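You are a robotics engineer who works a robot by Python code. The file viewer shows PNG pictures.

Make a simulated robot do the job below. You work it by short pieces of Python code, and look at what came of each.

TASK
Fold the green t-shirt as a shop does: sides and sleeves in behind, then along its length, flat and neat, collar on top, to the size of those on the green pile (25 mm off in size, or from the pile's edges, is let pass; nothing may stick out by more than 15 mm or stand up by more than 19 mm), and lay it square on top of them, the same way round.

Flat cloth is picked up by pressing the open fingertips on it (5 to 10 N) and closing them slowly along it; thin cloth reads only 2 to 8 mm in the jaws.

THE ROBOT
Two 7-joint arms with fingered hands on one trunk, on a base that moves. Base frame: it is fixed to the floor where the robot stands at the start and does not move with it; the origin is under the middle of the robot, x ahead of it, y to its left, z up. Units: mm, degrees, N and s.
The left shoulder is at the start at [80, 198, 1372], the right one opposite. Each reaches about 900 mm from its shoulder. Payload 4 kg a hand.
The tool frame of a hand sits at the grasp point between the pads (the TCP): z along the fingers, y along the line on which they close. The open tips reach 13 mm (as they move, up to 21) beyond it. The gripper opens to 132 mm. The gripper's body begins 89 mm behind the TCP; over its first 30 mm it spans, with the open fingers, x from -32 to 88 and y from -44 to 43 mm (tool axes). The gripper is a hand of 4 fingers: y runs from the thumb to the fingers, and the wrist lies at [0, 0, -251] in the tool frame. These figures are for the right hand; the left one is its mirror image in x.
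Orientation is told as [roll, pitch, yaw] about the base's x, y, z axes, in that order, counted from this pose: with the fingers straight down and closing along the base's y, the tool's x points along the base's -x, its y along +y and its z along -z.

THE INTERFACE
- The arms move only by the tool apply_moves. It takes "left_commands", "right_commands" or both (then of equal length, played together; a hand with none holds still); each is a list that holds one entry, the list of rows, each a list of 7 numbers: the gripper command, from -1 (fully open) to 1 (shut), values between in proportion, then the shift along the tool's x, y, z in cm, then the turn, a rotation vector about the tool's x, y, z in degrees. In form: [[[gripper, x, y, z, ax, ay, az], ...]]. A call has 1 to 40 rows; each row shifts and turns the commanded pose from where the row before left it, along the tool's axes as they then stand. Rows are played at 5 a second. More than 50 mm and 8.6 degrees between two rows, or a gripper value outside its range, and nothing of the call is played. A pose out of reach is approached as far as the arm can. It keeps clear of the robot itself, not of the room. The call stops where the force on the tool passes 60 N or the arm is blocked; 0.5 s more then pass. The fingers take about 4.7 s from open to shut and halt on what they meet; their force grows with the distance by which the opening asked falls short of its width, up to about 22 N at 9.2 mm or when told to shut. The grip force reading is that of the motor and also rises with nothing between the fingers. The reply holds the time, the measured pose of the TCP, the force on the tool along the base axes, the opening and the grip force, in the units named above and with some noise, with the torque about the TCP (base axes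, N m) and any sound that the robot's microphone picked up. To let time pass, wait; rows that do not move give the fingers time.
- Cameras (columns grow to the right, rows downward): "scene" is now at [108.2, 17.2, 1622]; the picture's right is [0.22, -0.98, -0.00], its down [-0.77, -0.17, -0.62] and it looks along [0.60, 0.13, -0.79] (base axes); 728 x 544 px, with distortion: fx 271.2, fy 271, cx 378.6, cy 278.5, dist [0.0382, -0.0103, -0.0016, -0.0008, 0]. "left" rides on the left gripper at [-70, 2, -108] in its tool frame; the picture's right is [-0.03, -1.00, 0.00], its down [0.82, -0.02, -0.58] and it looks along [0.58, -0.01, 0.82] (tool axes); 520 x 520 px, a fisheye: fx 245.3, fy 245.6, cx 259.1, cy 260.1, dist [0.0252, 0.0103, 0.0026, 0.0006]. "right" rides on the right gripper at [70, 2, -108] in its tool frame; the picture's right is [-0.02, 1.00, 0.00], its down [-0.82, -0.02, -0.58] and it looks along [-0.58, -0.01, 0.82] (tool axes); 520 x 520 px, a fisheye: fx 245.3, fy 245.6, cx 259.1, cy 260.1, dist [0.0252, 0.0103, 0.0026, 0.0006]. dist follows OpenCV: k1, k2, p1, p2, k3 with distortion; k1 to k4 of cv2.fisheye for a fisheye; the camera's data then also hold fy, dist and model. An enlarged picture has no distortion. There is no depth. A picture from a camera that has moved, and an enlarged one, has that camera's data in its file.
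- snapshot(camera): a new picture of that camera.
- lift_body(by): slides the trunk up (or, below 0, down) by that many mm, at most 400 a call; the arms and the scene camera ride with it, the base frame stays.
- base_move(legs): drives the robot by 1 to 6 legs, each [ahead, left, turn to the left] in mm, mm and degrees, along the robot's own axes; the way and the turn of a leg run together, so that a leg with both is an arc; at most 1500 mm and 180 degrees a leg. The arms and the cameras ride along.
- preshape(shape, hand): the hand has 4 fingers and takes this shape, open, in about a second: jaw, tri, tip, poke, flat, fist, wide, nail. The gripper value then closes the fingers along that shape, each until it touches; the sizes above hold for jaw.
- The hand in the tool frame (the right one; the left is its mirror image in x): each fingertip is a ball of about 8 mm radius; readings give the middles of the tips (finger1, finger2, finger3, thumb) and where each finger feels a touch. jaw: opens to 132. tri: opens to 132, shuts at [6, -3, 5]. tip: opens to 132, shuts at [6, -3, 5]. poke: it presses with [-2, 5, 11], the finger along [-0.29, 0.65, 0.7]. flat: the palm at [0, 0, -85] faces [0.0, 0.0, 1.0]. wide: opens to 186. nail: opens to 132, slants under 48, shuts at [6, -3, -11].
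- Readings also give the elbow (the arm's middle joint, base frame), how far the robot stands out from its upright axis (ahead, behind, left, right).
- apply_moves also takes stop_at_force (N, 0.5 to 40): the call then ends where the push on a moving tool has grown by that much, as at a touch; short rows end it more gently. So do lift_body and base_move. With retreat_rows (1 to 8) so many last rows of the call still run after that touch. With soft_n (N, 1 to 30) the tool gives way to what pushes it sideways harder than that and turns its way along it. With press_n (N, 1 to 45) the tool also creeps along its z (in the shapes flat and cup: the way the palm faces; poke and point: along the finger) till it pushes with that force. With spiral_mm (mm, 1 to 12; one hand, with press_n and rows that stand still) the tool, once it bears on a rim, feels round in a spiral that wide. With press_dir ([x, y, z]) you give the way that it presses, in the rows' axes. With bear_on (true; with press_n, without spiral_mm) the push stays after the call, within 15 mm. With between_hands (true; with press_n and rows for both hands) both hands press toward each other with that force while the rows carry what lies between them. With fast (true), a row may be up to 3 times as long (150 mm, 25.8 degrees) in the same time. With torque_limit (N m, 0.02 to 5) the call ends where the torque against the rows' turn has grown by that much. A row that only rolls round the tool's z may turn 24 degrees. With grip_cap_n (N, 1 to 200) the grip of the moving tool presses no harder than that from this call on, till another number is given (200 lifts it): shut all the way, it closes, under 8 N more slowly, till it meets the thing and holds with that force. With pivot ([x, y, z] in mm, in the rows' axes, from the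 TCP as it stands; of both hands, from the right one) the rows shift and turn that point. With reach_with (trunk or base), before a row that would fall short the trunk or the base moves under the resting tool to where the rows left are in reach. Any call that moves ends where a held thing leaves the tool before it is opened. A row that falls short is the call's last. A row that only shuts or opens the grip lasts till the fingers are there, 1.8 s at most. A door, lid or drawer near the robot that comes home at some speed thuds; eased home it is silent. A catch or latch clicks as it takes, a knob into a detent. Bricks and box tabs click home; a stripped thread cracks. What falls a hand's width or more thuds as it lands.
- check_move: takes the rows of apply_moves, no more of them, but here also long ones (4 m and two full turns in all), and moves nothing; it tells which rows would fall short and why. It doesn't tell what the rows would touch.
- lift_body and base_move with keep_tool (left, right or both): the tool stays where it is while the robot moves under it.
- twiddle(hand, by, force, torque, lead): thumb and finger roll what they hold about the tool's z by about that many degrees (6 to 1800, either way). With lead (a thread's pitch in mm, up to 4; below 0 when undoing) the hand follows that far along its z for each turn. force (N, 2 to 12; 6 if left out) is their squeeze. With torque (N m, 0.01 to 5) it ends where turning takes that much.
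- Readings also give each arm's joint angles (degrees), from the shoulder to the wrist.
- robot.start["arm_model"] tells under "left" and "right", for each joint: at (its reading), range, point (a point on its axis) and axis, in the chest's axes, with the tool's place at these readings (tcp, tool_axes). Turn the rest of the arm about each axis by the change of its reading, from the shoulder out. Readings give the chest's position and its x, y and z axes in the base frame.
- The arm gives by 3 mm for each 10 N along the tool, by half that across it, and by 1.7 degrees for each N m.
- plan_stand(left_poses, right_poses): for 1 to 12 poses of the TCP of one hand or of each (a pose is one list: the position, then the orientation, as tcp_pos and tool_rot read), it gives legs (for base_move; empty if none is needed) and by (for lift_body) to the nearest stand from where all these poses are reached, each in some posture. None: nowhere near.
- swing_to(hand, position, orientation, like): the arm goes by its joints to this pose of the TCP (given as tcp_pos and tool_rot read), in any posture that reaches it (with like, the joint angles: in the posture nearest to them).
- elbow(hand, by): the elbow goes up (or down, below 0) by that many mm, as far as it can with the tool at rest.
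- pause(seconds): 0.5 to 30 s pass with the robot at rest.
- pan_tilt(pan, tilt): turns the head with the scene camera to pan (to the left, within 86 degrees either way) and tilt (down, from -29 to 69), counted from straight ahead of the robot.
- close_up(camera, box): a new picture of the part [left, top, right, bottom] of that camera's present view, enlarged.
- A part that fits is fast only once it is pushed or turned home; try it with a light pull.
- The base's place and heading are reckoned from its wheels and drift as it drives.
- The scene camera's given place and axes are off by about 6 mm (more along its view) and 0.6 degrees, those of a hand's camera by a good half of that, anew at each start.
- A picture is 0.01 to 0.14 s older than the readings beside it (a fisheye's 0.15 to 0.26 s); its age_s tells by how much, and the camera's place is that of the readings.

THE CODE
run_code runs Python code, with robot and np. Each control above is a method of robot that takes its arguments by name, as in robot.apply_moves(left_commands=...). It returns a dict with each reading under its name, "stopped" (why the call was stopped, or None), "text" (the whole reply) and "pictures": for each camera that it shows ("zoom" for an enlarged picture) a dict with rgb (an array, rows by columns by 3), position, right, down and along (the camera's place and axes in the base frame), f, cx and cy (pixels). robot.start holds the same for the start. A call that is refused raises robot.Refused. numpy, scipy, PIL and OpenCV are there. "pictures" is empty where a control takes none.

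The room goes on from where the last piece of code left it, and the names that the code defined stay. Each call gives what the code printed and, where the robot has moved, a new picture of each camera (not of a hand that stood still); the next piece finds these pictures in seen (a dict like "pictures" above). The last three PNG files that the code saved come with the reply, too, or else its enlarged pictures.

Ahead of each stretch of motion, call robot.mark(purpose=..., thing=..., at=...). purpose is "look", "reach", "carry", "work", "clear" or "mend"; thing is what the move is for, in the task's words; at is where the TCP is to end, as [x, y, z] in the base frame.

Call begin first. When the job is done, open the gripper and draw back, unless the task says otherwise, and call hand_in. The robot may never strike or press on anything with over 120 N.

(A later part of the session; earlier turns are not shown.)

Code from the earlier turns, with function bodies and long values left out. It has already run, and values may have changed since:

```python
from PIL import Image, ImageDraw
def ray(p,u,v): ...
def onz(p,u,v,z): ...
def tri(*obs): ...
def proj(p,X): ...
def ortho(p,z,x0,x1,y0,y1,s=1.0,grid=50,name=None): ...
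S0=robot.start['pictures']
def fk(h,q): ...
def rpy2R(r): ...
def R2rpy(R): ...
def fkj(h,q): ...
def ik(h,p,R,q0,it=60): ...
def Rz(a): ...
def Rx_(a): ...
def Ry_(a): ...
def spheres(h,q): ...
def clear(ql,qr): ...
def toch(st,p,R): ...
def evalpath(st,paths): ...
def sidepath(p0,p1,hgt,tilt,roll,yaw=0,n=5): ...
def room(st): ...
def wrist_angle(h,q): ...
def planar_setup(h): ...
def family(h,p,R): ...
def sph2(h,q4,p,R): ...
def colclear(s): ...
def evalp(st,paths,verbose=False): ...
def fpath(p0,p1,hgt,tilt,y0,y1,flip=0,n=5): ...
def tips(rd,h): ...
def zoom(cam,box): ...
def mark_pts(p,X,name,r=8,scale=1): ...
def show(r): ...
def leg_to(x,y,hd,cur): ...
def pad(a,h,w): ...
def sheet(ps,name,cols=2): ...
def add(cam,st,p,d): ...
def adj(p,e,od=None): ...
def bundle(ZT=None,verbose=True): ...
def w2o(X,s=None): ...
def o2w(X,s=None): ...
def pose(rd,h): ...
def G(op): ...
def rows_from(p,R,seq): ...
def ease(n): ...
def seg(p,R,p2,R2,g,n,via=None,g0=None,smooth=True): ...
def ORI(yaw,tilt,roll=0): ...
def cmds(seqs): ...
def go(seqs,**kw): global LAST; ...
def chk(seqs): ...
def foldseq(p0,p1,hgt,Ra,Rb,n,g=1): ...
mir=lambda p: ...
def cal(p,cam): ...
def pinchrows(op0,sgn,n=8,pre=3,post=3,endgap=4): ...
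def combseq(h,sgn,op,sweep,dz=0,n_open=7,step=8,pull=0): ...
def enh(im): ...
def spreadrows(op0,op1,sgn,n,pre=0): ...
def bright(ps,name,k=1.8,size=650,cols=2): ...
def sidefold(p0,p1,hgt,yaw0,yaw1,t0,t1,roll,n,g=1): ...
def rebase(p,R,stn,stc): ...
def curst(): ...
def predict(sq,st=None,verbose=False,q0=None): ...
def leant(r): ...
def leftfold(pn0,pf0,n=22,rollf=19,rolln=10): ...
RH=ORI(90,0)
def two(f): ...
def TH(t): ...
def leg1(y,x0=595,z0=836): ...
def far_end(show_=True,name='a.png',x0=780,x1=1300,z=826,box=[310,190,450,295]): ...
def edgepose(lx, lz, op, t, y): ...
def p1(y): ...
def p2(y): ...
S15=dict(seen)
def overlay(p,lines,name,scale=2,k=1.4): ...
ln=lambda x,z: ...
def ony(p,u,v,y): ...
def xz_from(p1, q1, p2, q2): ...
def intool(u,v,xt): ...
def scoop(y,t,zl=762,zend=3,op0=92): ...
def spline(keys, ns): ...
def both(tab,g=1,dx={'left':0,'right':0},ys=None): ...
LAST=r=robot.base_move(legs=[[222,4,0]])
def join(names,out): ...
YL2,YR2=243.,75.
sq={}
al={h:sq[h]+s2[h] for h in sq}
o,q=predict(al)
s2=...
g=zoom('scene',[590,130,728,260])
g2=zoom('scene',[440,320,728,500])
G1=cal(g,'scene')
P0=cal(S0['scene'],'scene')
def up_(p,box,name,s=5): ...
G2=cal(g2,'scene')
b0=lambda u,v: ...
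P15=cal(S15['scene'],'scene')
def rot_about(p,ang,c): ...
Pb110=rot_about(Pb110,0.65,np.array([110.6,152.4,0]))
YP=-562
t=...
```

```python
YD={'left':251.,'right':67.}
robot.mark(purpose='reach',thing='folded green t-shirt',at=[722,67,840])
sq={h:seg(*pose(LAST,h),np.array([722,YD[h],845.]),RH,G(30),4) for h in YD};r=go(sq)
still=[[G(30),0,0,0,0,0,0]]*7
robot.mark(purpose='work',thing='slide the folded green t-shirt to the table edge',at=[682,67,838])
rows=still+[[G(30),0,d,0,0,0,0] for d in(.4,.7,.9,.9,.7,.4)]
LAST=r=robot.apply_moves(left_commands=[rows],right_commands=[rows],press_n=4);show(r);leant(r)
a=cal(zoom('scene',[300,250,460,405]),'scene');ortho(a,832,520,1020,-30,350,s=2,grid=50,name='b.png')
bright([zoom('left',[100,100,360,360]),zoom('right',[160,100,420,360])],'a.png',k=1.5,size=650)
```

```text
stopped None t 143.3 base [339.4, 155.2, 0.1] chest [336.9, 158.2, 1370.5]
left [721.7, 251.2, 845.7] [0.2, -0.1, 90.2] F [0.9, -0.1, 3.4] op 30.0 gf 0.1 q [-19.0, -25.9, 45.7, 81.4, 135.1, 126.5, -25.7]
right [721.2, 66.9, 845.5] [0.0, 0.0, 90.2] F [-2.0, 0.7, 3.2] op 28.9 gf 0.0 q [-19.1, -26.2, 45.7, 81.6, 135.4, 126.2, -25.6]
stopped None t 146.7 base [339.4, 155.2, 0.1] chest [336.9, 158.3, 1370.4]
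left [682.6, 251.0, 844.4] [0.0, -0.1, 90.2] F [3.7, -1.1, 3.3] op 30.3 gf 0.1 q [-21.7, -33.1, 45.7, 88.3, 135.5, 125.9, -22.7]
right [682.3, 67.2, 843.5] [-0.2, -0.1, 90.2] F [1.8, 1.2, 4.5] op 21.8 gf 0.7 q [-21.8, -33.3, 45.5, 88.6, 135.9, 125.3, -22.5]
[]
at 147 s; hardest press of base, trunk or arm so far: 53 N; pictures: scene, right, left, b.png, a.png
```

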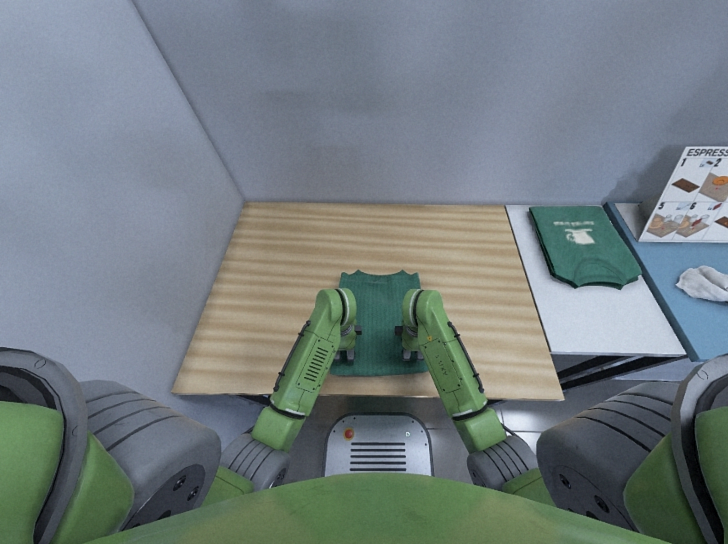

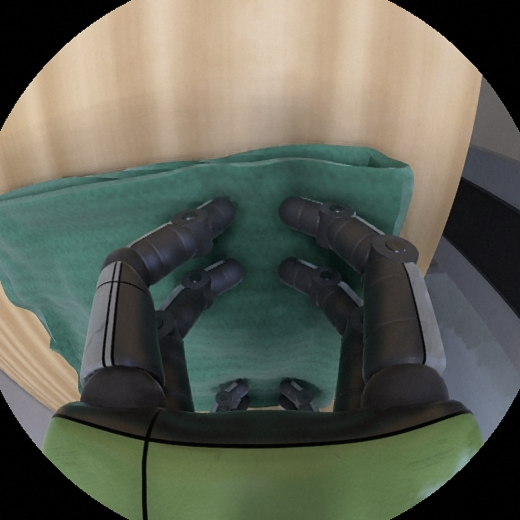

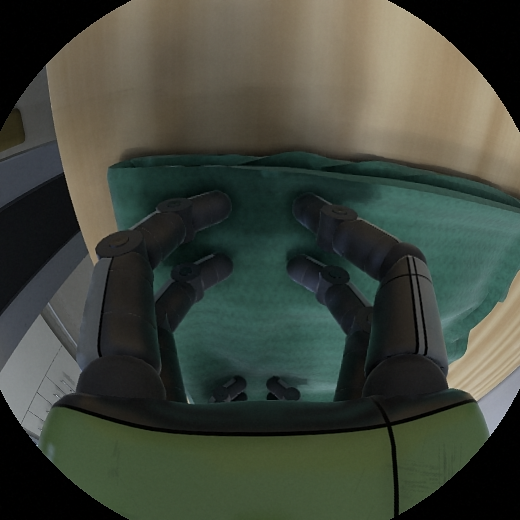

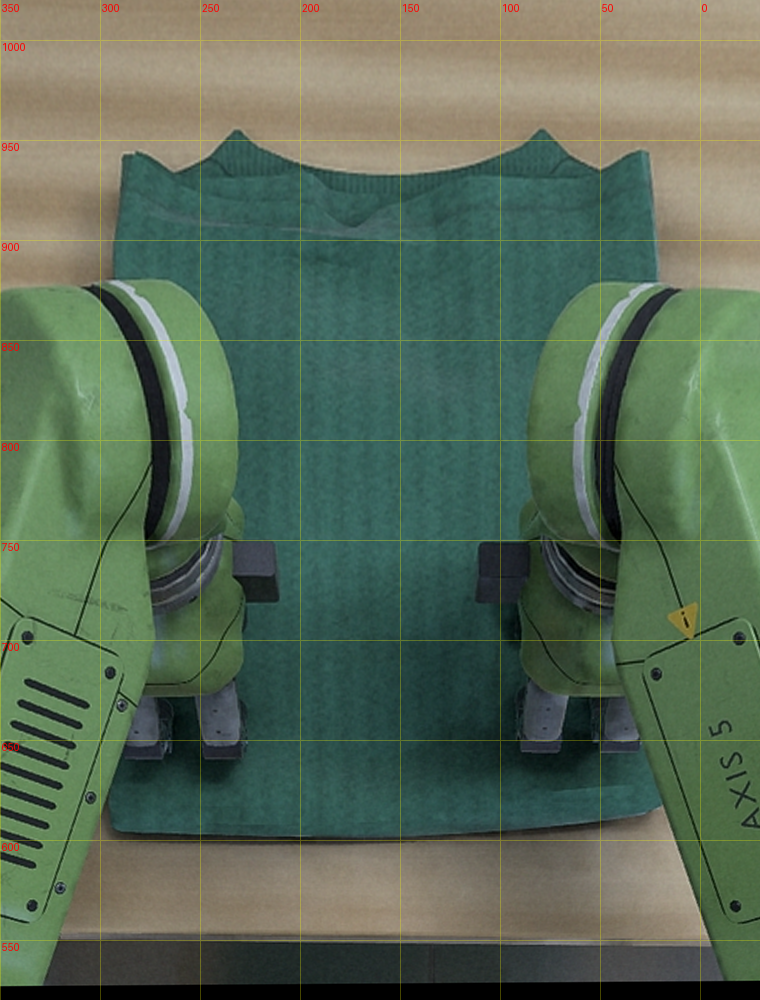

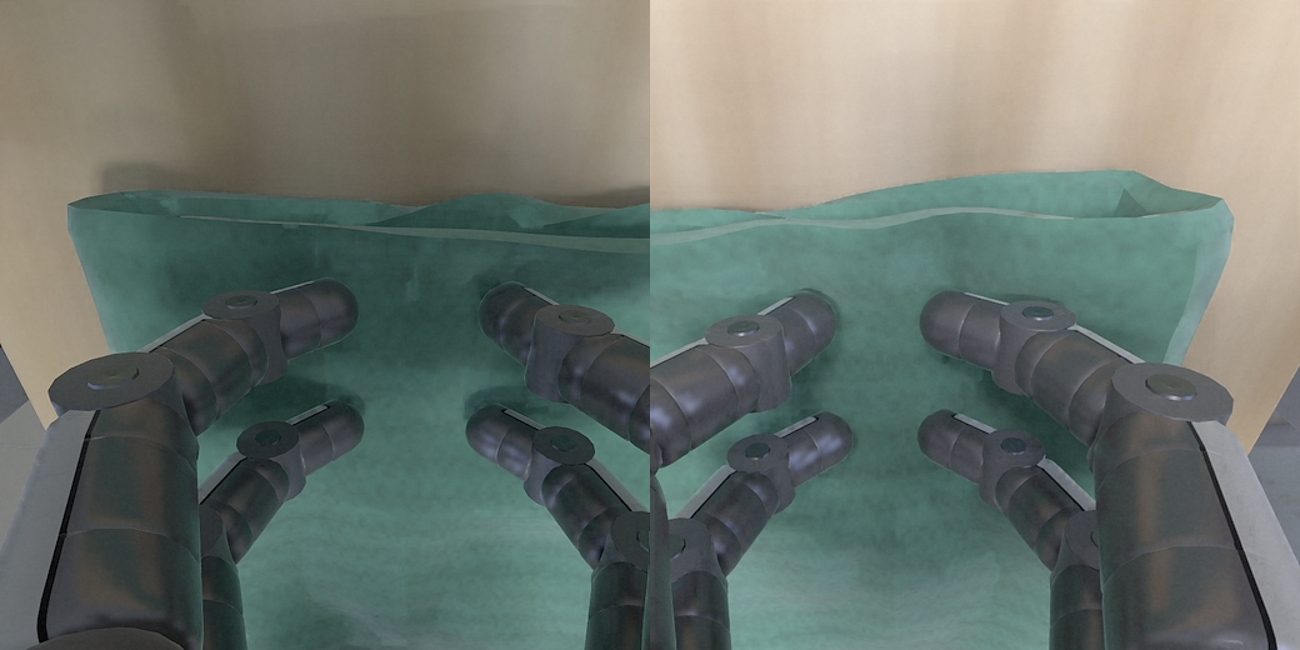

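```python
ps=robot.snapshot(camera='scene')['pictures']['scene']
Image.fromarray(ps['rgb']).save('a.png')
pz=zoom('scene',[200,130,560,400])
Image.fromarray(pz['rgb']).save('b.png')
ortho(cal(pz,'scene'),830,500,1020,-60,380,s=1.8,name='c.png');
```

```text
at 147 s; hardest press of base, trunk or arm so far: 53 N; pictures: a.png, b.png, c.png
```

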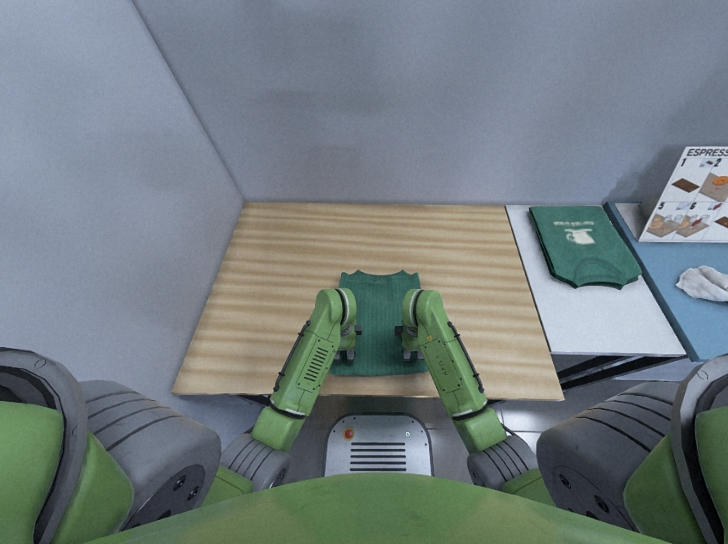

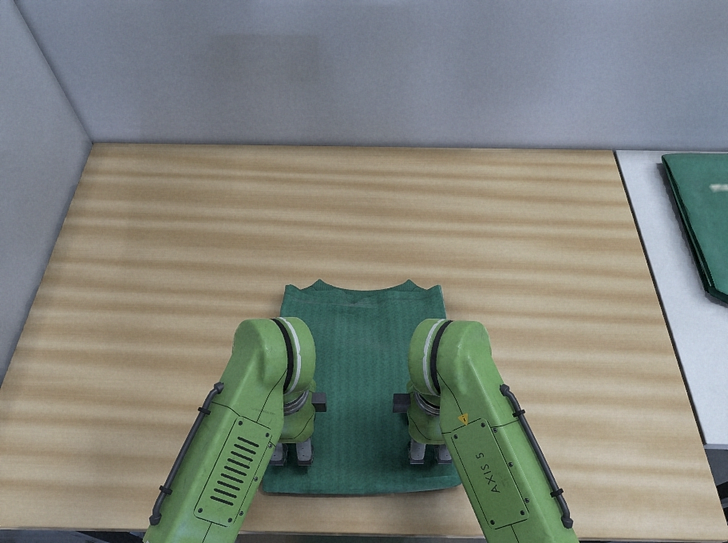

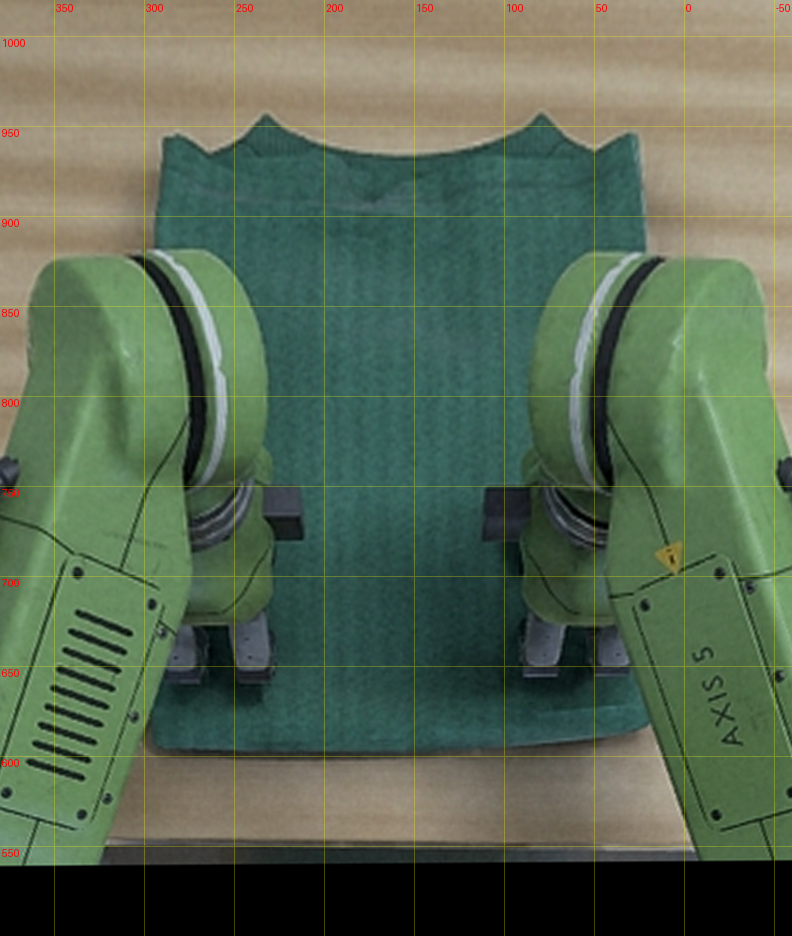

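```python
pl,Rl=pose(LAST,'left');pr,Rr=pose(LAST,'right')
sq={'left':seg(pl,Rl,pl+[-90,0,0],Rl,G(30),9),'right':seg(pr,Rr,pr+[-93,0,0],Rr,G(30),9)}
o,q=predict(sq)
print(np.round(o))
```

```text
arm-arm 80 column 44 (worst posture 44) ikerr 0 lowest link 1006
[[  80.   44.   44.    0. 1006.]
 [  80.   46.   46.    0. 1007.]
 [  80.   47.   49.    0. 1008.]
 [  80.   49.   49.    0. 1009.]
 [  80.   51.   51.    0. 1010.]
 [  80.   53.   54.    0. 1012.]
 [  80.   55.   55.    0. 1013.]
 [  80.   58.   58.    0. 1014.]
 [  80.   60.   59.    0. 1015.]]
at 147 s; hardest press of base, trunk or arm so far: 53 N; pictures: none, as the robot has not moved
```

```python
robot.mark(purpose='work',thing='green t-shirt (slide its fold end over the table edge)',at=[592,159,844])
ds=[0.5,0.9,1.2,1.3,1.3,1.3,1.2,0.9,0.4]
rows=[[G(30),0,d,0,0,0,0] for d in ds]
LAST=robot.apply_moves(left_commands=[rows],right_commands=[rows],press_n=4);show(LAST)
pz=zoom('scene',[240,200,520,440])
ortho(cal(pz,'scene'),830,460,940,-60,380,s=1.8,name='c.png');
```

```text
stopped None t 148.9 base [339.4, 155.2, 0.1] chest [336.2, 158.4, 1370.4]
left [592.1, 250.2, 844.3] [0.0, 0.0, 90.1] F [4.8, -0.3, 3.4] op 28.1 gf 0.1 q [-31.1, -47.1, 42.3, 103.5, 137.8, 122.2, -11.1]
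right [592.1, 66.9, 843.3] [-0.2, -0.1, 90.2] F [1.5, 0.9, 3.2] op 21.8 gf 0.9 q [-31.1, -47.3, 42.1, 103.6, 138.2, 121.5, -10.8]
at 149 s; hardest press of base, trunk or arm so far: 53 N; pictures: scene, right, left, c.png
```

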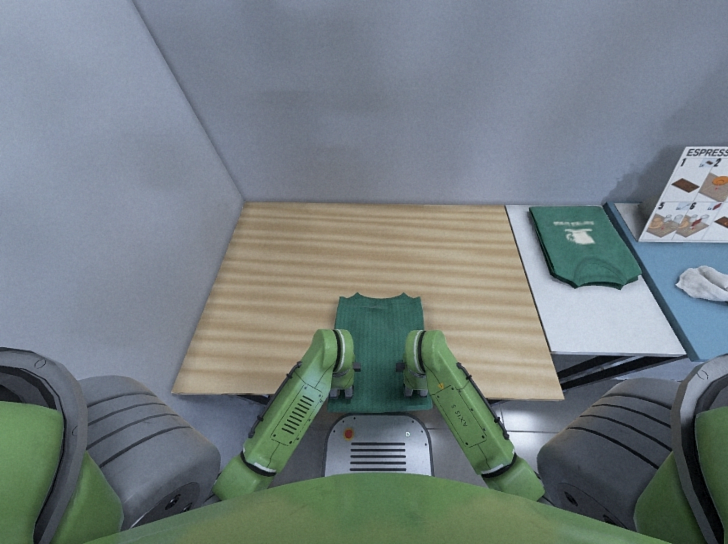

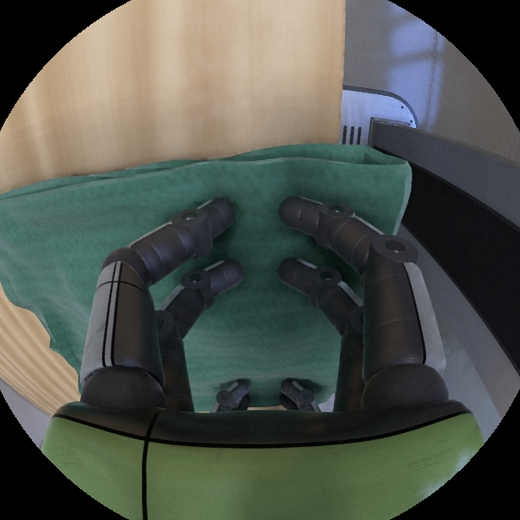

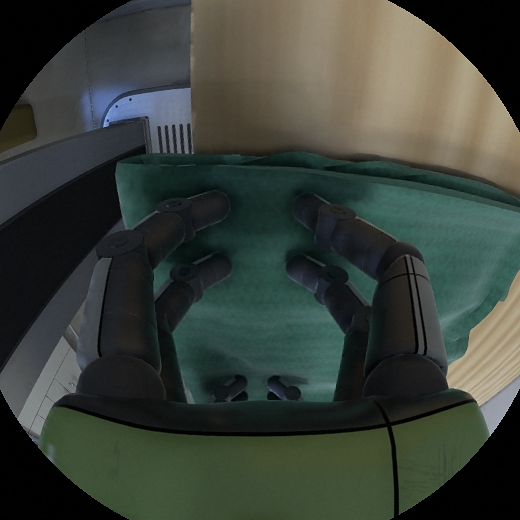

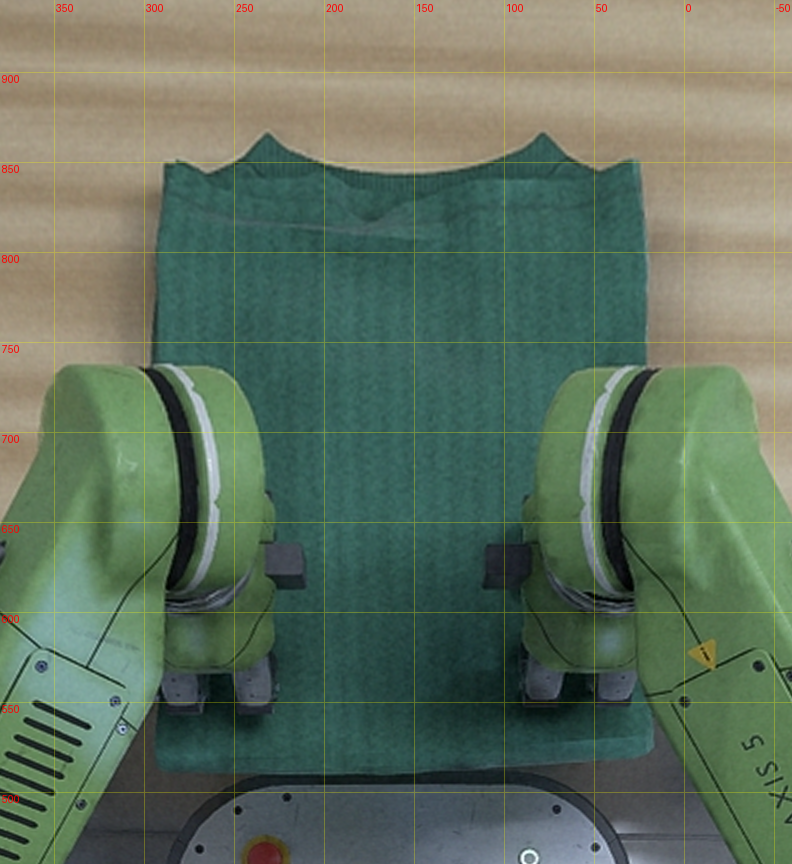

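```python
YL,YR=249.,89.
pl,Rl=pose(LAST,'left');pr,Rr=pose(LAST,'right')
def up(p,R,y):
    a=seg(p,R,np.array([680,y,925]),TH(45),G(70),9,via=[p[0],p[1],915])
    return a
sq={'left':up(pl,Rl,YL),'right':up(pr,Rr,YR)}
# first row: straight up, grip asked wide only once clear
for h,p,R in(('left',pl,Rl),('right',pr,Rr)):
    s=sq[h]; sq[h]=[(p+[0,0,8],R,G(30))]+[(x+[0,0,8*(1-i/8)],RR,G(30) if i<1 else G(70)) for i,(x,RR,g) in enumerate(s)]
o,q=predict(sq,verbose=True)
chk(sq)
st2=(110,158,0,curst()[3])
XT={YL:551.,YR:548.}
def pre(y):
    p,R=edgepose(XT[y]-62,785,70,70,y)
    return seg(np.array([680-226,y,925]),TH(45),p,R,G(70),7)
sq2=two(pre);o,q2=predict(sq2,st=st2,q0=q,verbose=True);print(sq2['left'][-1][0])
```

```text
0 [  79.   60.   60.    0. 1018.] [-31. -48.  44. 104. 137. 124. -12.] [-31. -48.  43. 104. 137. 123. -12.]
1 [  79.   65.   65.    0. 1023.] [-33. -49.  43. 107. 137. 122. -10.] [-33. -50.  43. 107. 137. 121.  -9.]
2 [  79.   74.   74.    0. 1029.] [-36. -51.  42. 111. 136. 118.  -5.] [-36. -52.  42. 112. 136. 118.  -4.]
3 [  78.   81.   81.    0. 1035.] [-40. -54.  40. 116. 135. 113.   1.] [-40. -54.  40. 116. 135. 113.   2.]
4 [  75.   83.   83.    0. 1039.] [-44. -55.  38. 120. 132. 108.   8.] [-45. -55.  38. 119. 132. 108.   9.]
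5 [  72.   87.   88.    0. 1040.] [-48. -56.  36. 122. 129. 102.  15.] [-50. -55.  36. 121. 128. 103.  16.]
6 [  67.   91.   91.    0. 1037.] [-50. -55.  33. 123. 126.  96.  21.] [-53. -54.  34. 122. 124.  99.  22.]
7 [  63.   92.   91.    0. 1032.] [-52. -54.  31. 123. 124.  91.  26.] [-55. -53.  32. 121. 121.  94.  27.]
8 [  59.   92.   91.    0. 1026.] [-51. -53.  29. 122. 122.  86.  29.] [-56. -51.  31. 120. 118.  90.  31.]
9 [  56.   92.   91.    0. 1021.] [-51. -52.  28. 122. 121.  82.  32.] [-56. -50.  30. 119. 117.  87.  33.]
arm-arm 56 column 60 (worst posture 60) ikerr 0 lowest link 1018
every row is in reach
left fingertips at the last pose, as now bent (base frame): [[668.0, 268.0, 902.0], [667.0, 232.0, 903.0], [700.0, 232.0, 935.0], [701.0, 268.0, 935.0]]
right fingertips at the last pose, as now bent (base frame): [[671.0, 71.0, 908.0], [671.0, 107.0, 907.0], [696.0, 107.0, 931.0], [697.0, 71.0, 933.0]]
0 [  56.   91.   91.    0. 1015.] [-52. -51.  26. 120. 119.  79.  36.] [-57. -49.  28. 117. 115.  84.  37.]
1 [  56.   92.   92.    0. 1005.] [-53. -50.  23. 117. 115.  74.  44.] [-58. -47.  25. 114. 112.  79.  44.]
2 [ 56.  92.  92.   0. 981.] [-54. -47.  19. 113. 110.  68.  53.] [-60. -45.  21. 110. 107.  75.  54.]
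3 [ 56.  93.  93.   0. 945.] [-55. -43.  15. 108. 102.  64.  64.] [-61. -41.  17. 105. 100.  71.  63.]
4 [ 56.  93.  93.   0. 911.] [-56. -40.  11. 102.  94.  61.  74.] [-61. -38.  13. 100.  93.  68.  73.]
5 [ 56.  93.  91.   0. 882.] [-56. -36.   8.  97.  87.  60.  83.] [-61. -34.  11.  95.  86.  67.  81.]
6 [ 56.  93.  91.   0. 865.] [-55. -34.   7.  94.  82.  60.  88.] [-61. -32.   9.  92.  82.  67.  85.]
arm-arm 56 column 91 (worst posture 91) ikerr 0 lowest link 865
[499.00840306 249.         827.11688341]
at 149 s; hardest press of base, trunk or arm so far: 53 N; pictures: scene
```

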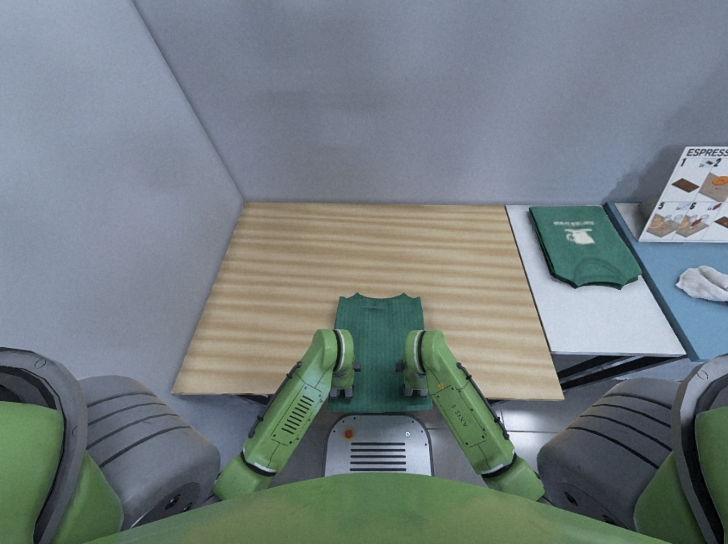

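```python
robot.mark(purpose='reach',thing='green t-shirt (fold end)',at=[499,169,827])
go(sq)
cur=LAST['robot x, y, heading']
leg=leg_to(113,cur[1]+8,0,cur);print(leg)
LAST=robot.base_move(legs=[leg]);show(LAST)
```

```text
stopped None t 152.1 base [339.4, 155.2, 0.1] chest [335.9, 158.4, 1366.5]
left [680.0, 249.8, 922.9] [-44.9, -0.2, 89.9] F [0.8, 0.2, 1.4] op 69.6 gf 0.0 q [-50.8, -51.9, 27.1, 122.6, 120.6, 82.7, 30.8]
right [680.0, 88.5, 921.9] [-44.7, 0.3, 89.8] F [1.1, 1.5, 0.6] op 69.6 gf 0.0 q [-55.9, -50.4, 30.9, 118.3, 116.6, 88.1, 32.7]
[-226.39296121183594, 8.197569240542068, -0.1]
stopped None t 154.4 base [109.0, 165.1, -0.0] chest [104.9, 166.2, 1366.5]
left [450.1, 256.6, 923.1] [-45.0, -0.2, 89.7] F [2.7, 1.7, 0.8] op 69.6 gf 0.0 q [-50.7, -51.8, 27.1, 122.5, 120.7, 82.6, 30.9]
right [449.2, 95.4, 922.4] [-44.8, 0.3, 89.7] F [1.6, 1.7, 0.7] op 69.6 gf 0.1 q [-56.0, -50.4, 30.9, 118.3, 116.6, 88.2, 32.7]
at 154 s; hardest press of base, trunk or arm so far: 53 N; pictures: scene, right, left
```

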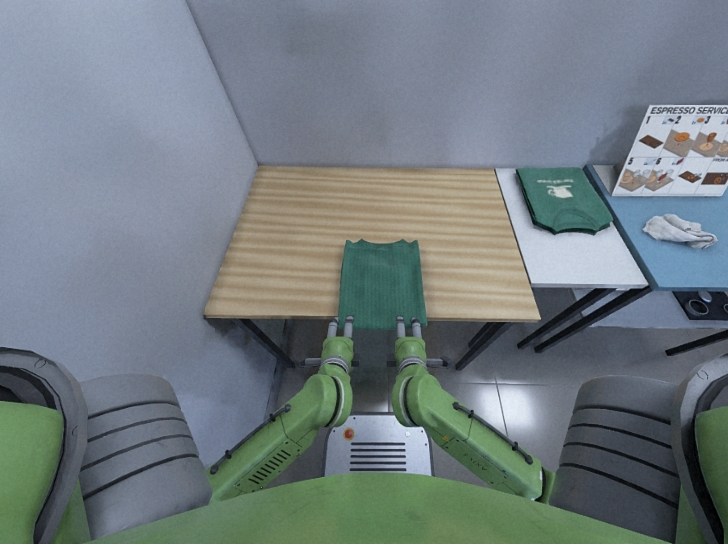

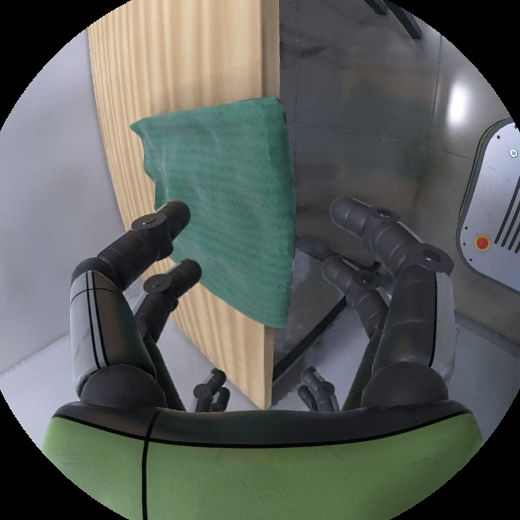

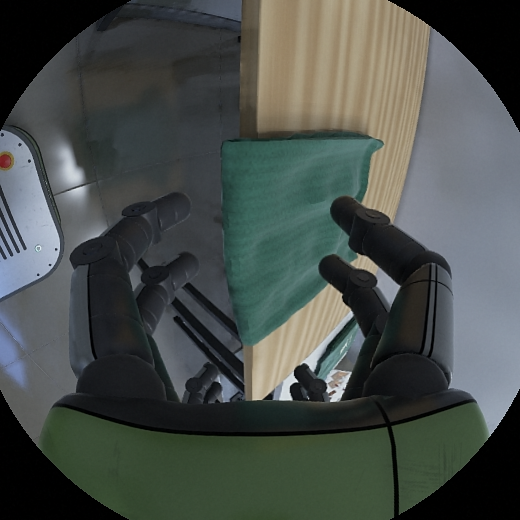

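```python
show(LAST)
pz=zoom('scene',[290,220,480,362]);pzc=cal(pz,'scene')
Image.fromarray(pz['rgb']).save('a.png')
ortho(pzc,820.5,460,940,-60,380,s=1.8,name='b.png');
pl_=robot.snapshot(camera='left')['pictures']['left'];pr_=robot.snapshot(camera='right')['pictures']['right']
ortho(cal(pl_,'left'),820.5,460,700,130,400,s=2,name='l.png');
ortho(cal(pr_,'right'),820.5,460,700,-70,200,s=2,name='r.png');
A=Image.open('l.png');B=Image.open('r.png');C=Image.new('RGB',(A.width+B.width,A.height));C.paste(A,(0,0));C.paste(B,(A.width,0));C.save('c.png')
import os;os.remove('l.png');os.remove('r.png')
```

```text
stopped None t 154.4 base [109.0, 165.1, -0.0] chest [104.9, 166.2, 1366.5]
left [450.1, 256.6, 923.1] [-45.0, -0.2, 89.7] F [2.7, 1.7, 0.8] op 69.6 gf 0.0 q [-50.7, -51.8, 27.1, 122.5, 120.7, 82.6, 30.9]
right [449.2, 95.4, 922.4] [-44.8, 0.3, 89.7] F [1.6, 1.7, 0.7] op 69.6 gf 0.1 q [-56.0, -50.4, 30.9, 118.3, 116.6, 88.2, 32.7]
at 154 s; hardest press of base, trunk or arm so far: 53 N; pictures: a.png, b.png, c.png
```

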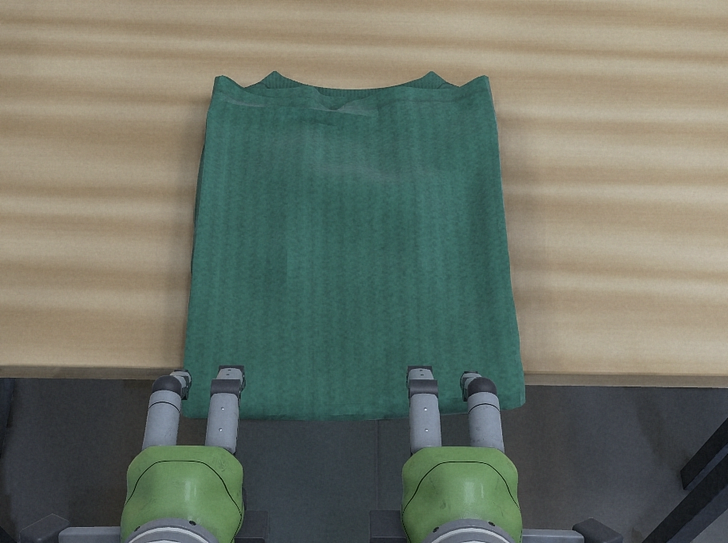

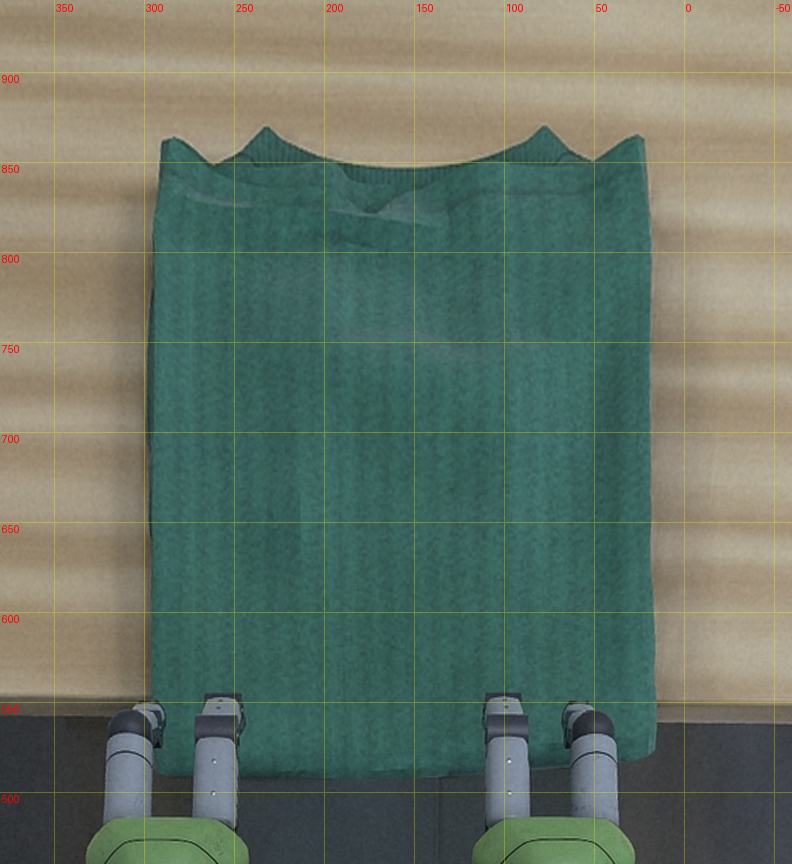

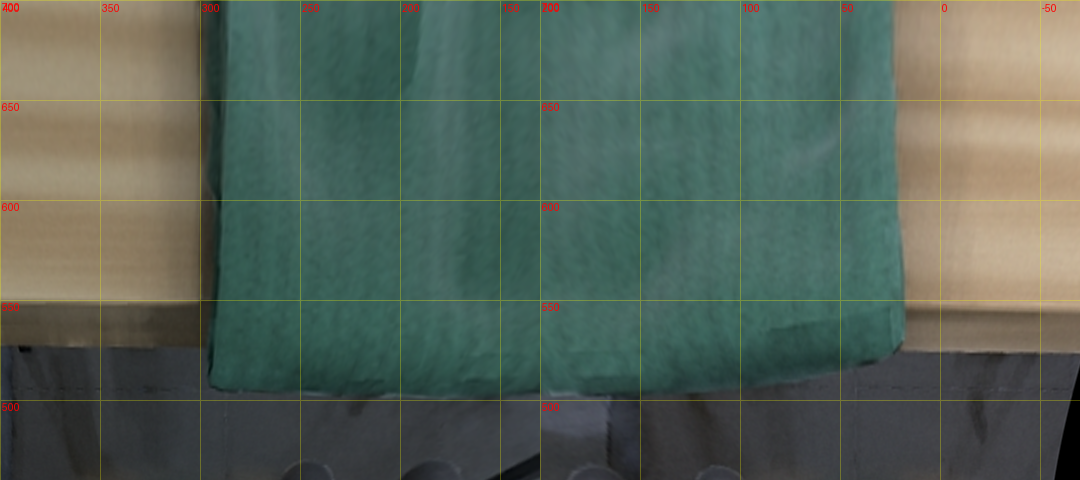

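```python
XT={YL:549.,YR:546.5}
def pre(h,y):
    p,R=edgepose(XT[y]-62,778,76,70,y)
    p0,R0_=pose(LAST,h)
    return seg(p0,R0_,p,R,G(76),8,via=[p0[0]+5,y,p[2]+15])
sq={'left':pre('left',YL),'right':pre('right',YR)}
o,q=predict(sq);chk(sq)
for p,R,g in sq['left']:print(np.round(p),np.round(p+R@[0,-46,5]),np.round(p+R@[0,46,5]))
robot.mark(purpose='reach',thing='green t-shirt (fold end)',at=[530,169,825])
go(sq)
```

```text
arm-arm 56 column 92 (worst posture 85) ikerr 0 lowest link 861
every row is in reach
left fingertips at the last pose, as now bent (base frame): [[490.0, 267.0, 780.0], [489.0, 231.0, 781.0], [518.0, 231.0, 861.0], [518.0, 267.0, 861.0]]
right fingertips at the last pose, as now bent (base frame): [[487.0, 71.0, 780.0], [487.0, 107.0, 780.0], [516.0, 107.0, 861.0], [516.0, 71.0, 861.0]]
[451. 256. 911.] [486. 255. 941.] [423. 256. 874.]
[453. 254. 893.] [487. 254. 925.] [427. 254. 855.]
[458. 252. 874.] [489. 252. 908.] [434. 253. 834.]
[465. 251. 855.] [494. 251. 892.] [444. 251. 814.]
[473. 250. 841.] [500. 250. 879.] [456. 250. 798.]
[483. 249. 831.] [507. 249. 871.] [468. 249. 787.]
[492. 249. 825.] [514. 249. 866.] [480. 249. 781.]
[498. 249. 823.] [518. 249. 864.] [487. 249. 778.]
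stopped None t 156.5 base [109.1, 165.1, -0.0] chest [107.4, 166.0, 1366.5]
left [499.0, 248.6, 822.1] [-69.7, 0.1, 90.0] F [1.8, 1.6, 1.3] op 75.5 gf 0.1 q [-56.5, -32.6, 6.9, 93.5, 82.5, 61.4, 86.6]
right [497.1, 89.0, 821.9] [-69.9, 0.0, 90.1] F [1.2, -0.2, 0.9] op 75.1 gf 0.0 q [-58.4, -33.2, 9.3, 91.5, 82.0, 63.3, 86.6]
at 156 s; hardest press of base, trunk or arm so far: 53 N; pictures: scene, right, left
```

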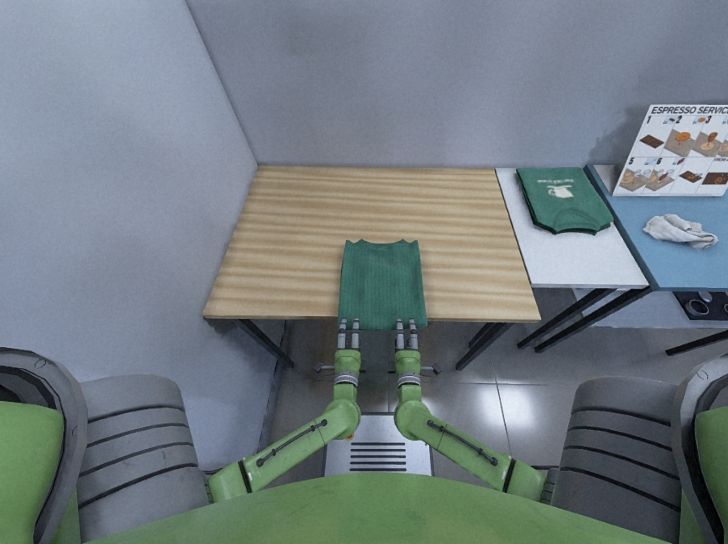

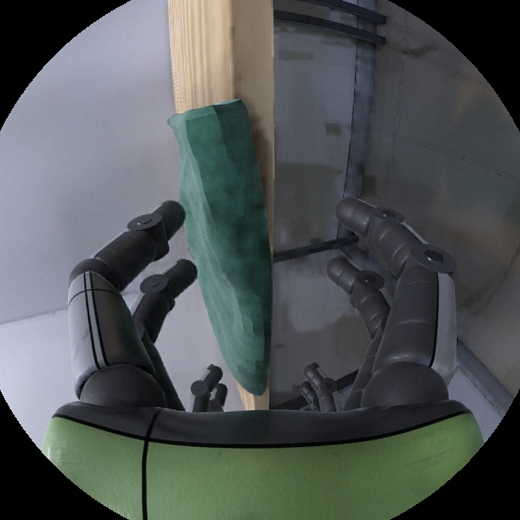

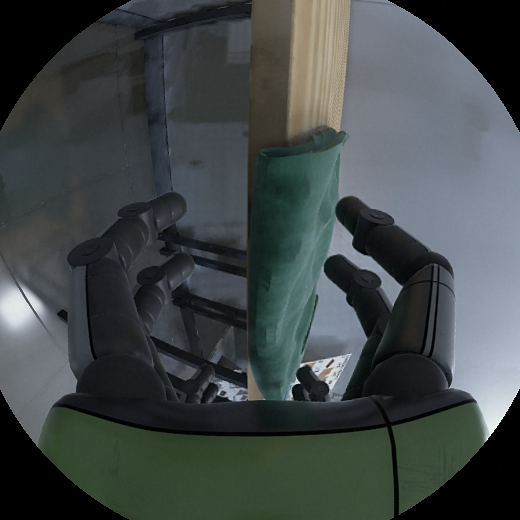

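```python
def sc2(y):
    X=XT[y];R=TH(70)
    key=[(X-52,780,76),(X-38,784,71),(X-25,789,66),(X-17,794,61),(X-14,799,56),(X-13,804,51),(X-13,808,46),(X-13,812,41),(X-13,815,36),(X-13,817,31)]+[(X-13,818,op) for op in (26,21,16,11,6,1)]
    b=[(edgepose(lx,lz,max(op,8),70,y)[0],R,G(op)) for lx,lz,op in key]
    return b+[(b[-1][0],R,1)]*2
sq=two(sc2);o,q=predict(sq)
robot.mark(purpose='reach',thing='green t-shirt (fold end)',at=[float(v) for v in np.round((sq['left'][-1][0]+sq['right'][-1][0])/2)])
go(sq,stop_at_force=12)
print(LAST['text'][:900])
```

```text
arm-arm 56 column 77 (worst posture 73) ikerr 0 lowest link 863
stopped None t 161.5 base [109.1, 165.1, -0.0] chest [107.5, 166.1, 1366.5]
left [535.9, 249.2, 831.7] [-70.2, 0.1, 90.0] F [2.3, 1.2, 3.4] op 13.3 gf 21.9 q [-45.6, -30.5, 8.1, 92.8, 85.2, 49.9, 84.8]
right [533.1, 89.1, 831.9] [-70.0, 0.1, 90.1] F [2.6, 2.7, 2.9] op 8.9 gf 21.9 q [-47.7, -31.4, 10.7, 91.2, 85.3, 52.0, 84.1]
t: 161.5
left_tcp_pos: [535.9, 249.2, 831.7]
left_tool_rot: [-70.2, 0.1, 90.0]
left_wrist_force: [2.3, 1.2, 3.4]
left_mean force: [2.39, 1.25, 3.39]
left_torque: [-0.2, 0.44, 0.04]
left_opening: 13.3
left_gripper_force: 21.9
left_shape: jaw
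left_fingertips: [[-17.8, 8.2, 3.3], [17.4, 7.2, 2.5], [18.6, -10.8, 2.4], [-17.5, -11.1, 3.7]]
left_joint angles: [-45.6, -30.5, 8.1, 92.8, 85.2, 49.9, 84.8]
left_elbow: [106.0, 446.0, 1053.0]
right_tcp_pos: [533.1, 89.1, 831.9]
right_tool_rot: [-70.0, 0.1, 90.1]
right_wrist_force: [2.6, 2.7, 2.9]
right_mean force: [2.43, 2.75, 2.56]
right_torque: [-0.15, 0.0, -0.52]
right_opening: 8.9
right_gripper_force: 21.9
right_shape: jaw
right_fingertips: [[17.4, 9.4, 3.1], [-17.6, 8.3, 4.4], [-18.3, -10.7, 4.6], [17.2, -11.0, 4.2]]
right_joint angles: [-47.7, -31.4, 10.7, 91.2, 85.3, 52.0, 84.1]
right_elbow: [111.0, -115.0, 1053.0]
left joints allow a turn ab
at 162 s; hardest press of base, trunk or arm so far: 53 N; pictures: scene, right, left
```

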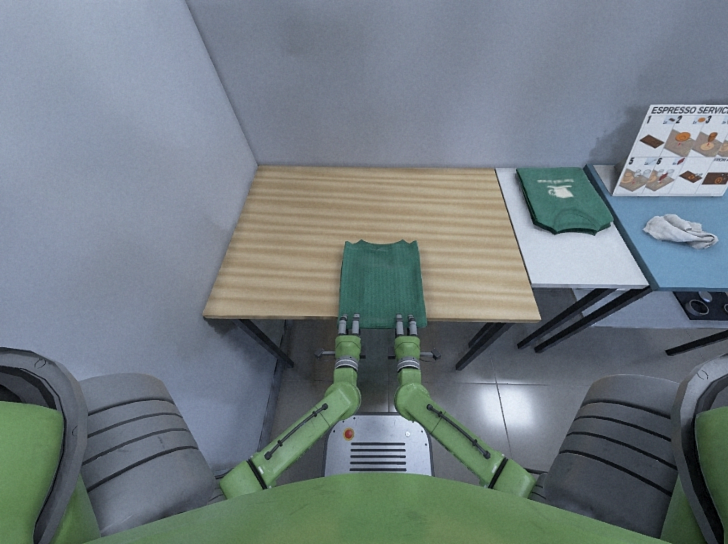

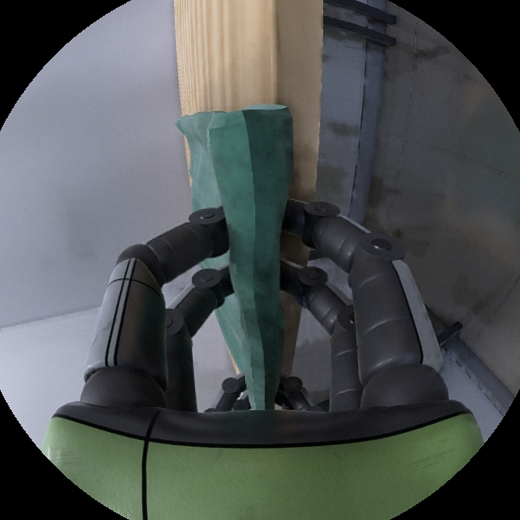

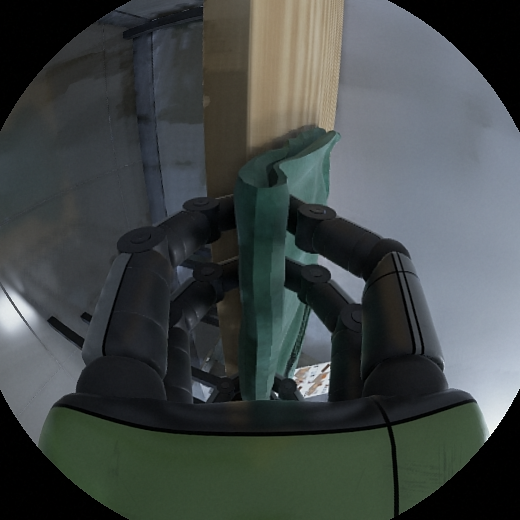

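```python
am=robot.start['arm_model']['left']
print([ (j['range']) for j in am['joints']] if 'joints' in am else am)
st=curst();print(st)
for X in (620,660,700):
  for t in (45,55,65):
    tab=spline([(534,832,70),(590,1000,65),(X,1215,t)],[6,6])
    sq=both(tab)
    print(X,X-st[0],t,end=' ');o,q=predict(sq);print('   ',np.round(q['left']),np.round(q['right']))
```

```text
{'at': [-1.81, -61.27, 92.05, 85.95, 110.4, 158.91, -157.77], 'range': [[-107.0, 107.0], [-66.0, 124.0], [-26.0, 95.0], [2.0, 147.0], [-164.0, 164.0], [-164.0, 164.0], [-172.0, 172.0]], 'point': [[78.9, 197.4, 100.3], [78.9, 197.4, 0.2], [-68.2, 202.0, -80.6], [48.7, 198.4, -206.4], [152.1, 195.1, -194.6], [337.2, 189.3, -101.1], [337.3, 189.3, -171.1]], 'axis': [[-0.0008, -0.0001, 1.0], [-0.0315, -0.9995, -0.0001], [-0.0315, -0.9995, -0.0001], [-0.0315, -0.9995, -0.0001], [-0.8923, 0.0282, -0.4505], [-0.8022, 0.3273, 0.4993], [-0.0012, -0.0002, 1.0]], 'slides': [False, False, False, False, False, False, False], 'tcp': [337.5, 189.3, -352.4], 'tool_axes': [[-1.0, -0.0003, -0.0012], [-0.0003, 1.0, 0.0002], [0.0012, 0.0002, -1.0]], 'P': array([[ 7.890e+01,  1.974e+02,  1.003e+02],
       [ 7.890e+01,  1.974e+02,  2.000e-01],
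       [-6.820e+01,  2.020e+02, -8.060e+01],
       [ 4.870e+01,  1.984e+02, -2.064e+02],
       [ 1.521e+02,  1.951e+02, -1.946e+02],
       [ 3.372e+02,  1.893e+02, -1.011e+02],
       [ 3.373e+02,  1.893e+02, -1.711e+02]]), 'A': array([[-7.99999740e-04, -9.99999675e-05,  9.99999675e-01],
       [-3.15001180e-02, -9.99503743e-01, -1.00000375e-04],
       [-3.15001180e-02, -9.99503743e-01, -1.00000375e-04],
       [-3.15001180e-02, -9.99503743e-01, -1.00000375e-04],
       [-8.92324637e-01,  2.82007786e-02, -4.50512439e-01],
       [-8.02219807e-01,  3.27308081e-01,  4.99312328e-01],
       [-1.19999911e-03, -1.99999852e-04,  9.99999260e-01]]), 'lo': array([-107.,  -66.,  -26.,    2., -164., -164., -172.]), 'hi': array([107., 124.,  95., 147., 164., 164., 172.])}
(107.5, 166.1, np.float64(-0.07448447140744036), -5.5)
620 512.5 45 arm-arm 56 column 49 (worst posture 48) ikerr 0 lowest link 895
    [-24. -28.  85.  90. 115. 131. -34.] [-25. -29.  87.  87. 116. 129. -32.]
620 512.5 55 arm-arm 56 column 52 (worst posture 52) ikerr 0 lowest link 897
    [-27. -31.  75. 103. 120. 115. -24.] [-28. -33.  77. 100. 120. 114. -22.]
620 512.5 65 arm-arm 56 column 56 (worst posture 56) ikerr 0 lowest link 900
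    [-29. -34.  64. 112. 124.  98. -13.] [-30. -36.  67. 110. 123.  97. -11.]
660 552.5 45 arm-arm 56 column 49 (worst posture 45) ikerr 0 lowest link 895
    [-21. -18.  80.  83. 119. 128. -34.] [-22. -19.  82.  81. 120. 126. -32.]
660 552.5 55 arm-arm 56 column 49 (worst posture 47) ikerr 0 lowest link 897
    [-23. -22.  72.  96. 124. 113. -24.] [-24. -24.  74.  93. 124. 111. -22.]
660 552.5 65 arm-arm 56 column 50 (worst posture 49) ikerr 0 lowest link 900
    [-25. -26.  63. 105. 128.  96. -14.] [-26. -28.  65. 103. 127.  95. -12.]
700 592.5 45 arm-arm 56 column 48 (worst posture 42) ikerr 0 lowest link 895
    [-19.  -8.  75.  77. 123. 124. -32.] [-20.  -9.  78.  74. 124. 123. -30.]
700 592.5 55 arm-arm 56 column 49 (worst posture 43) ikerr 0 lowest link 897
    [-20. -14.  68.  89. 128. 110. -23.] [-21. -15.  71.  86. 128. 108. -22.]
700 592.5 65 arm-arm 56 column 49 (worst posture 45) ikerr 0 lowest link 900
    [-22. -18.  61.  98. 132.  93. -14.] [-23. -20.  63.  96. 131.  92. -13.]
at 162 s; hardest press of base, trunk or arm so far: 53 N; pictures: none, as the robot has not moved
```

```python
for X in (500,530,560):
  for t in (60,70):
    for Z in (1215,1165):
      tab=spline([(534,832,70),(560,1000,68),(X,Z,t)],[6,6])
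      sq=both(tab)
      print(X,X-st[0],t,Z,end=' ');o,q=predict(sq);print('   ',np.round(o[-1]),np.round(q['left']),np.round(q['right']))
```

```text
500 392.5 60 1215 arm-arm 56 column 77 (worst posture 73) ikerr 0 lowest link 895
    [  56.   81.   86.    0. 1061.] [-50. -57.  71. 129. 101. 114. -10.] [-52. -58.  73. 126. 100. 114.  -8.]
500 392.5 60 1165 arm-arm 56 column 77 (worst posture 73) ikerr 0 lowest link 898
    [  56.   88.   90.    0. 1047.] [-50. -56.  59. 131. 105. 105.   1.] [-52. -58.  61. 129. 104. 105.   2.]
500 392.5 70 1215 arm-arm 56 column 76 (worst posture 72) ikerr 0 lowest link 897
    [  56.   92.   91.    0. 1046.] [-56. -56.  58. 135.  97. 100.   5.] [-57. -57.  60. 132.  96. 100.   6.]
500 392.5 70 1165 arm-arm 56 column 77 (worst posture 73) ikerr 0 lowest link 901
    [  56.   91.   92.    0. 1042.] [-56. -56.  47. 135. 100.  92.  16.] [-57. -57.  50. 132.  98.  92.  17.]
530 422.5 60 1215 arm-arm 56 column 71 (worst posture 72) ikerr 0 lowest link 895
    [  56.   72.   72.    0. 1056.] [-42. -51.  71. 124. 108. 112. -13.] [-44. -52.  73. 122. 107. 111. -11.]
530 422.5 60 1165 arm-arm 56 column 73 (worst posture 73) ikerr 0 lowest link 898
    [  56.   73.   78.    0. 1041.] [-42. -51.  59. 127. 113. 102.  -3.] [-44. -53.  62. 124. 112. 101.  -1.]
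530 422.5 70 1215 arm-arm 56 column 77 (worst posture 73) ikerr 0 lowest link 897
    [  56.   79.   86.    0. 1039.] [-47. -51.  58. 131. 107.  95.   1.] [-48. -53.  61. 128. 106.  95.   3.]
530 422.5 70 1165 arm-arm 56 column 78 (worst posture 73) ikerr 0 lowest link 901
    [  56.   86.   87.    0. 1033.] [-47. -52.  48. 131. 109.  86.  12.] [-48. -53.  51. 129. 108.  87.  13.]
560 452.5 60 1215 arm-arm 56 column 66 (worst posture 66) ikerr 0 lowest link 895
    [  56.   66.   66.    0. 1053.] [-36. -45.  71. 119. 114. 110. -15.] [-38. -47.  73. 116. 113. 109. -14.]
560 452.5 60 1165 arm-arm 56 column 65 (worst posture 65) ikerr 0 lowest link 898
    [  56.   65.   65.    0. 1036.] [-36. -46.  60. 122. 118. 100.  -6.] [-38. -47.  63. 119. 117.  99.  -5.]
560 452.5 70 1215 arm-arm 56 column 69 (worst posture 71) ikerr 0 lowest link 897
    [  56.   70.   71.    0. 1035.] [-40. -46.  59. 126. 114.  93.  -2.] [-41. -48.  61. 124. 113.  92.  -1.]
560 452.5 70 1165 arm-arm 56 column 71 (worst posture 74) ikerr 0 lowest link 901
    [  56.   71.   77.    0. 1026.] [-40. -47.  49. 127. 116.  83.   8.] [-41. -48.  52. 125. 115.  83.  10.]
at 162 s; hardest press of base, trunk or arm so far: 53 N; pictures: none, as the robot has not moved
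```

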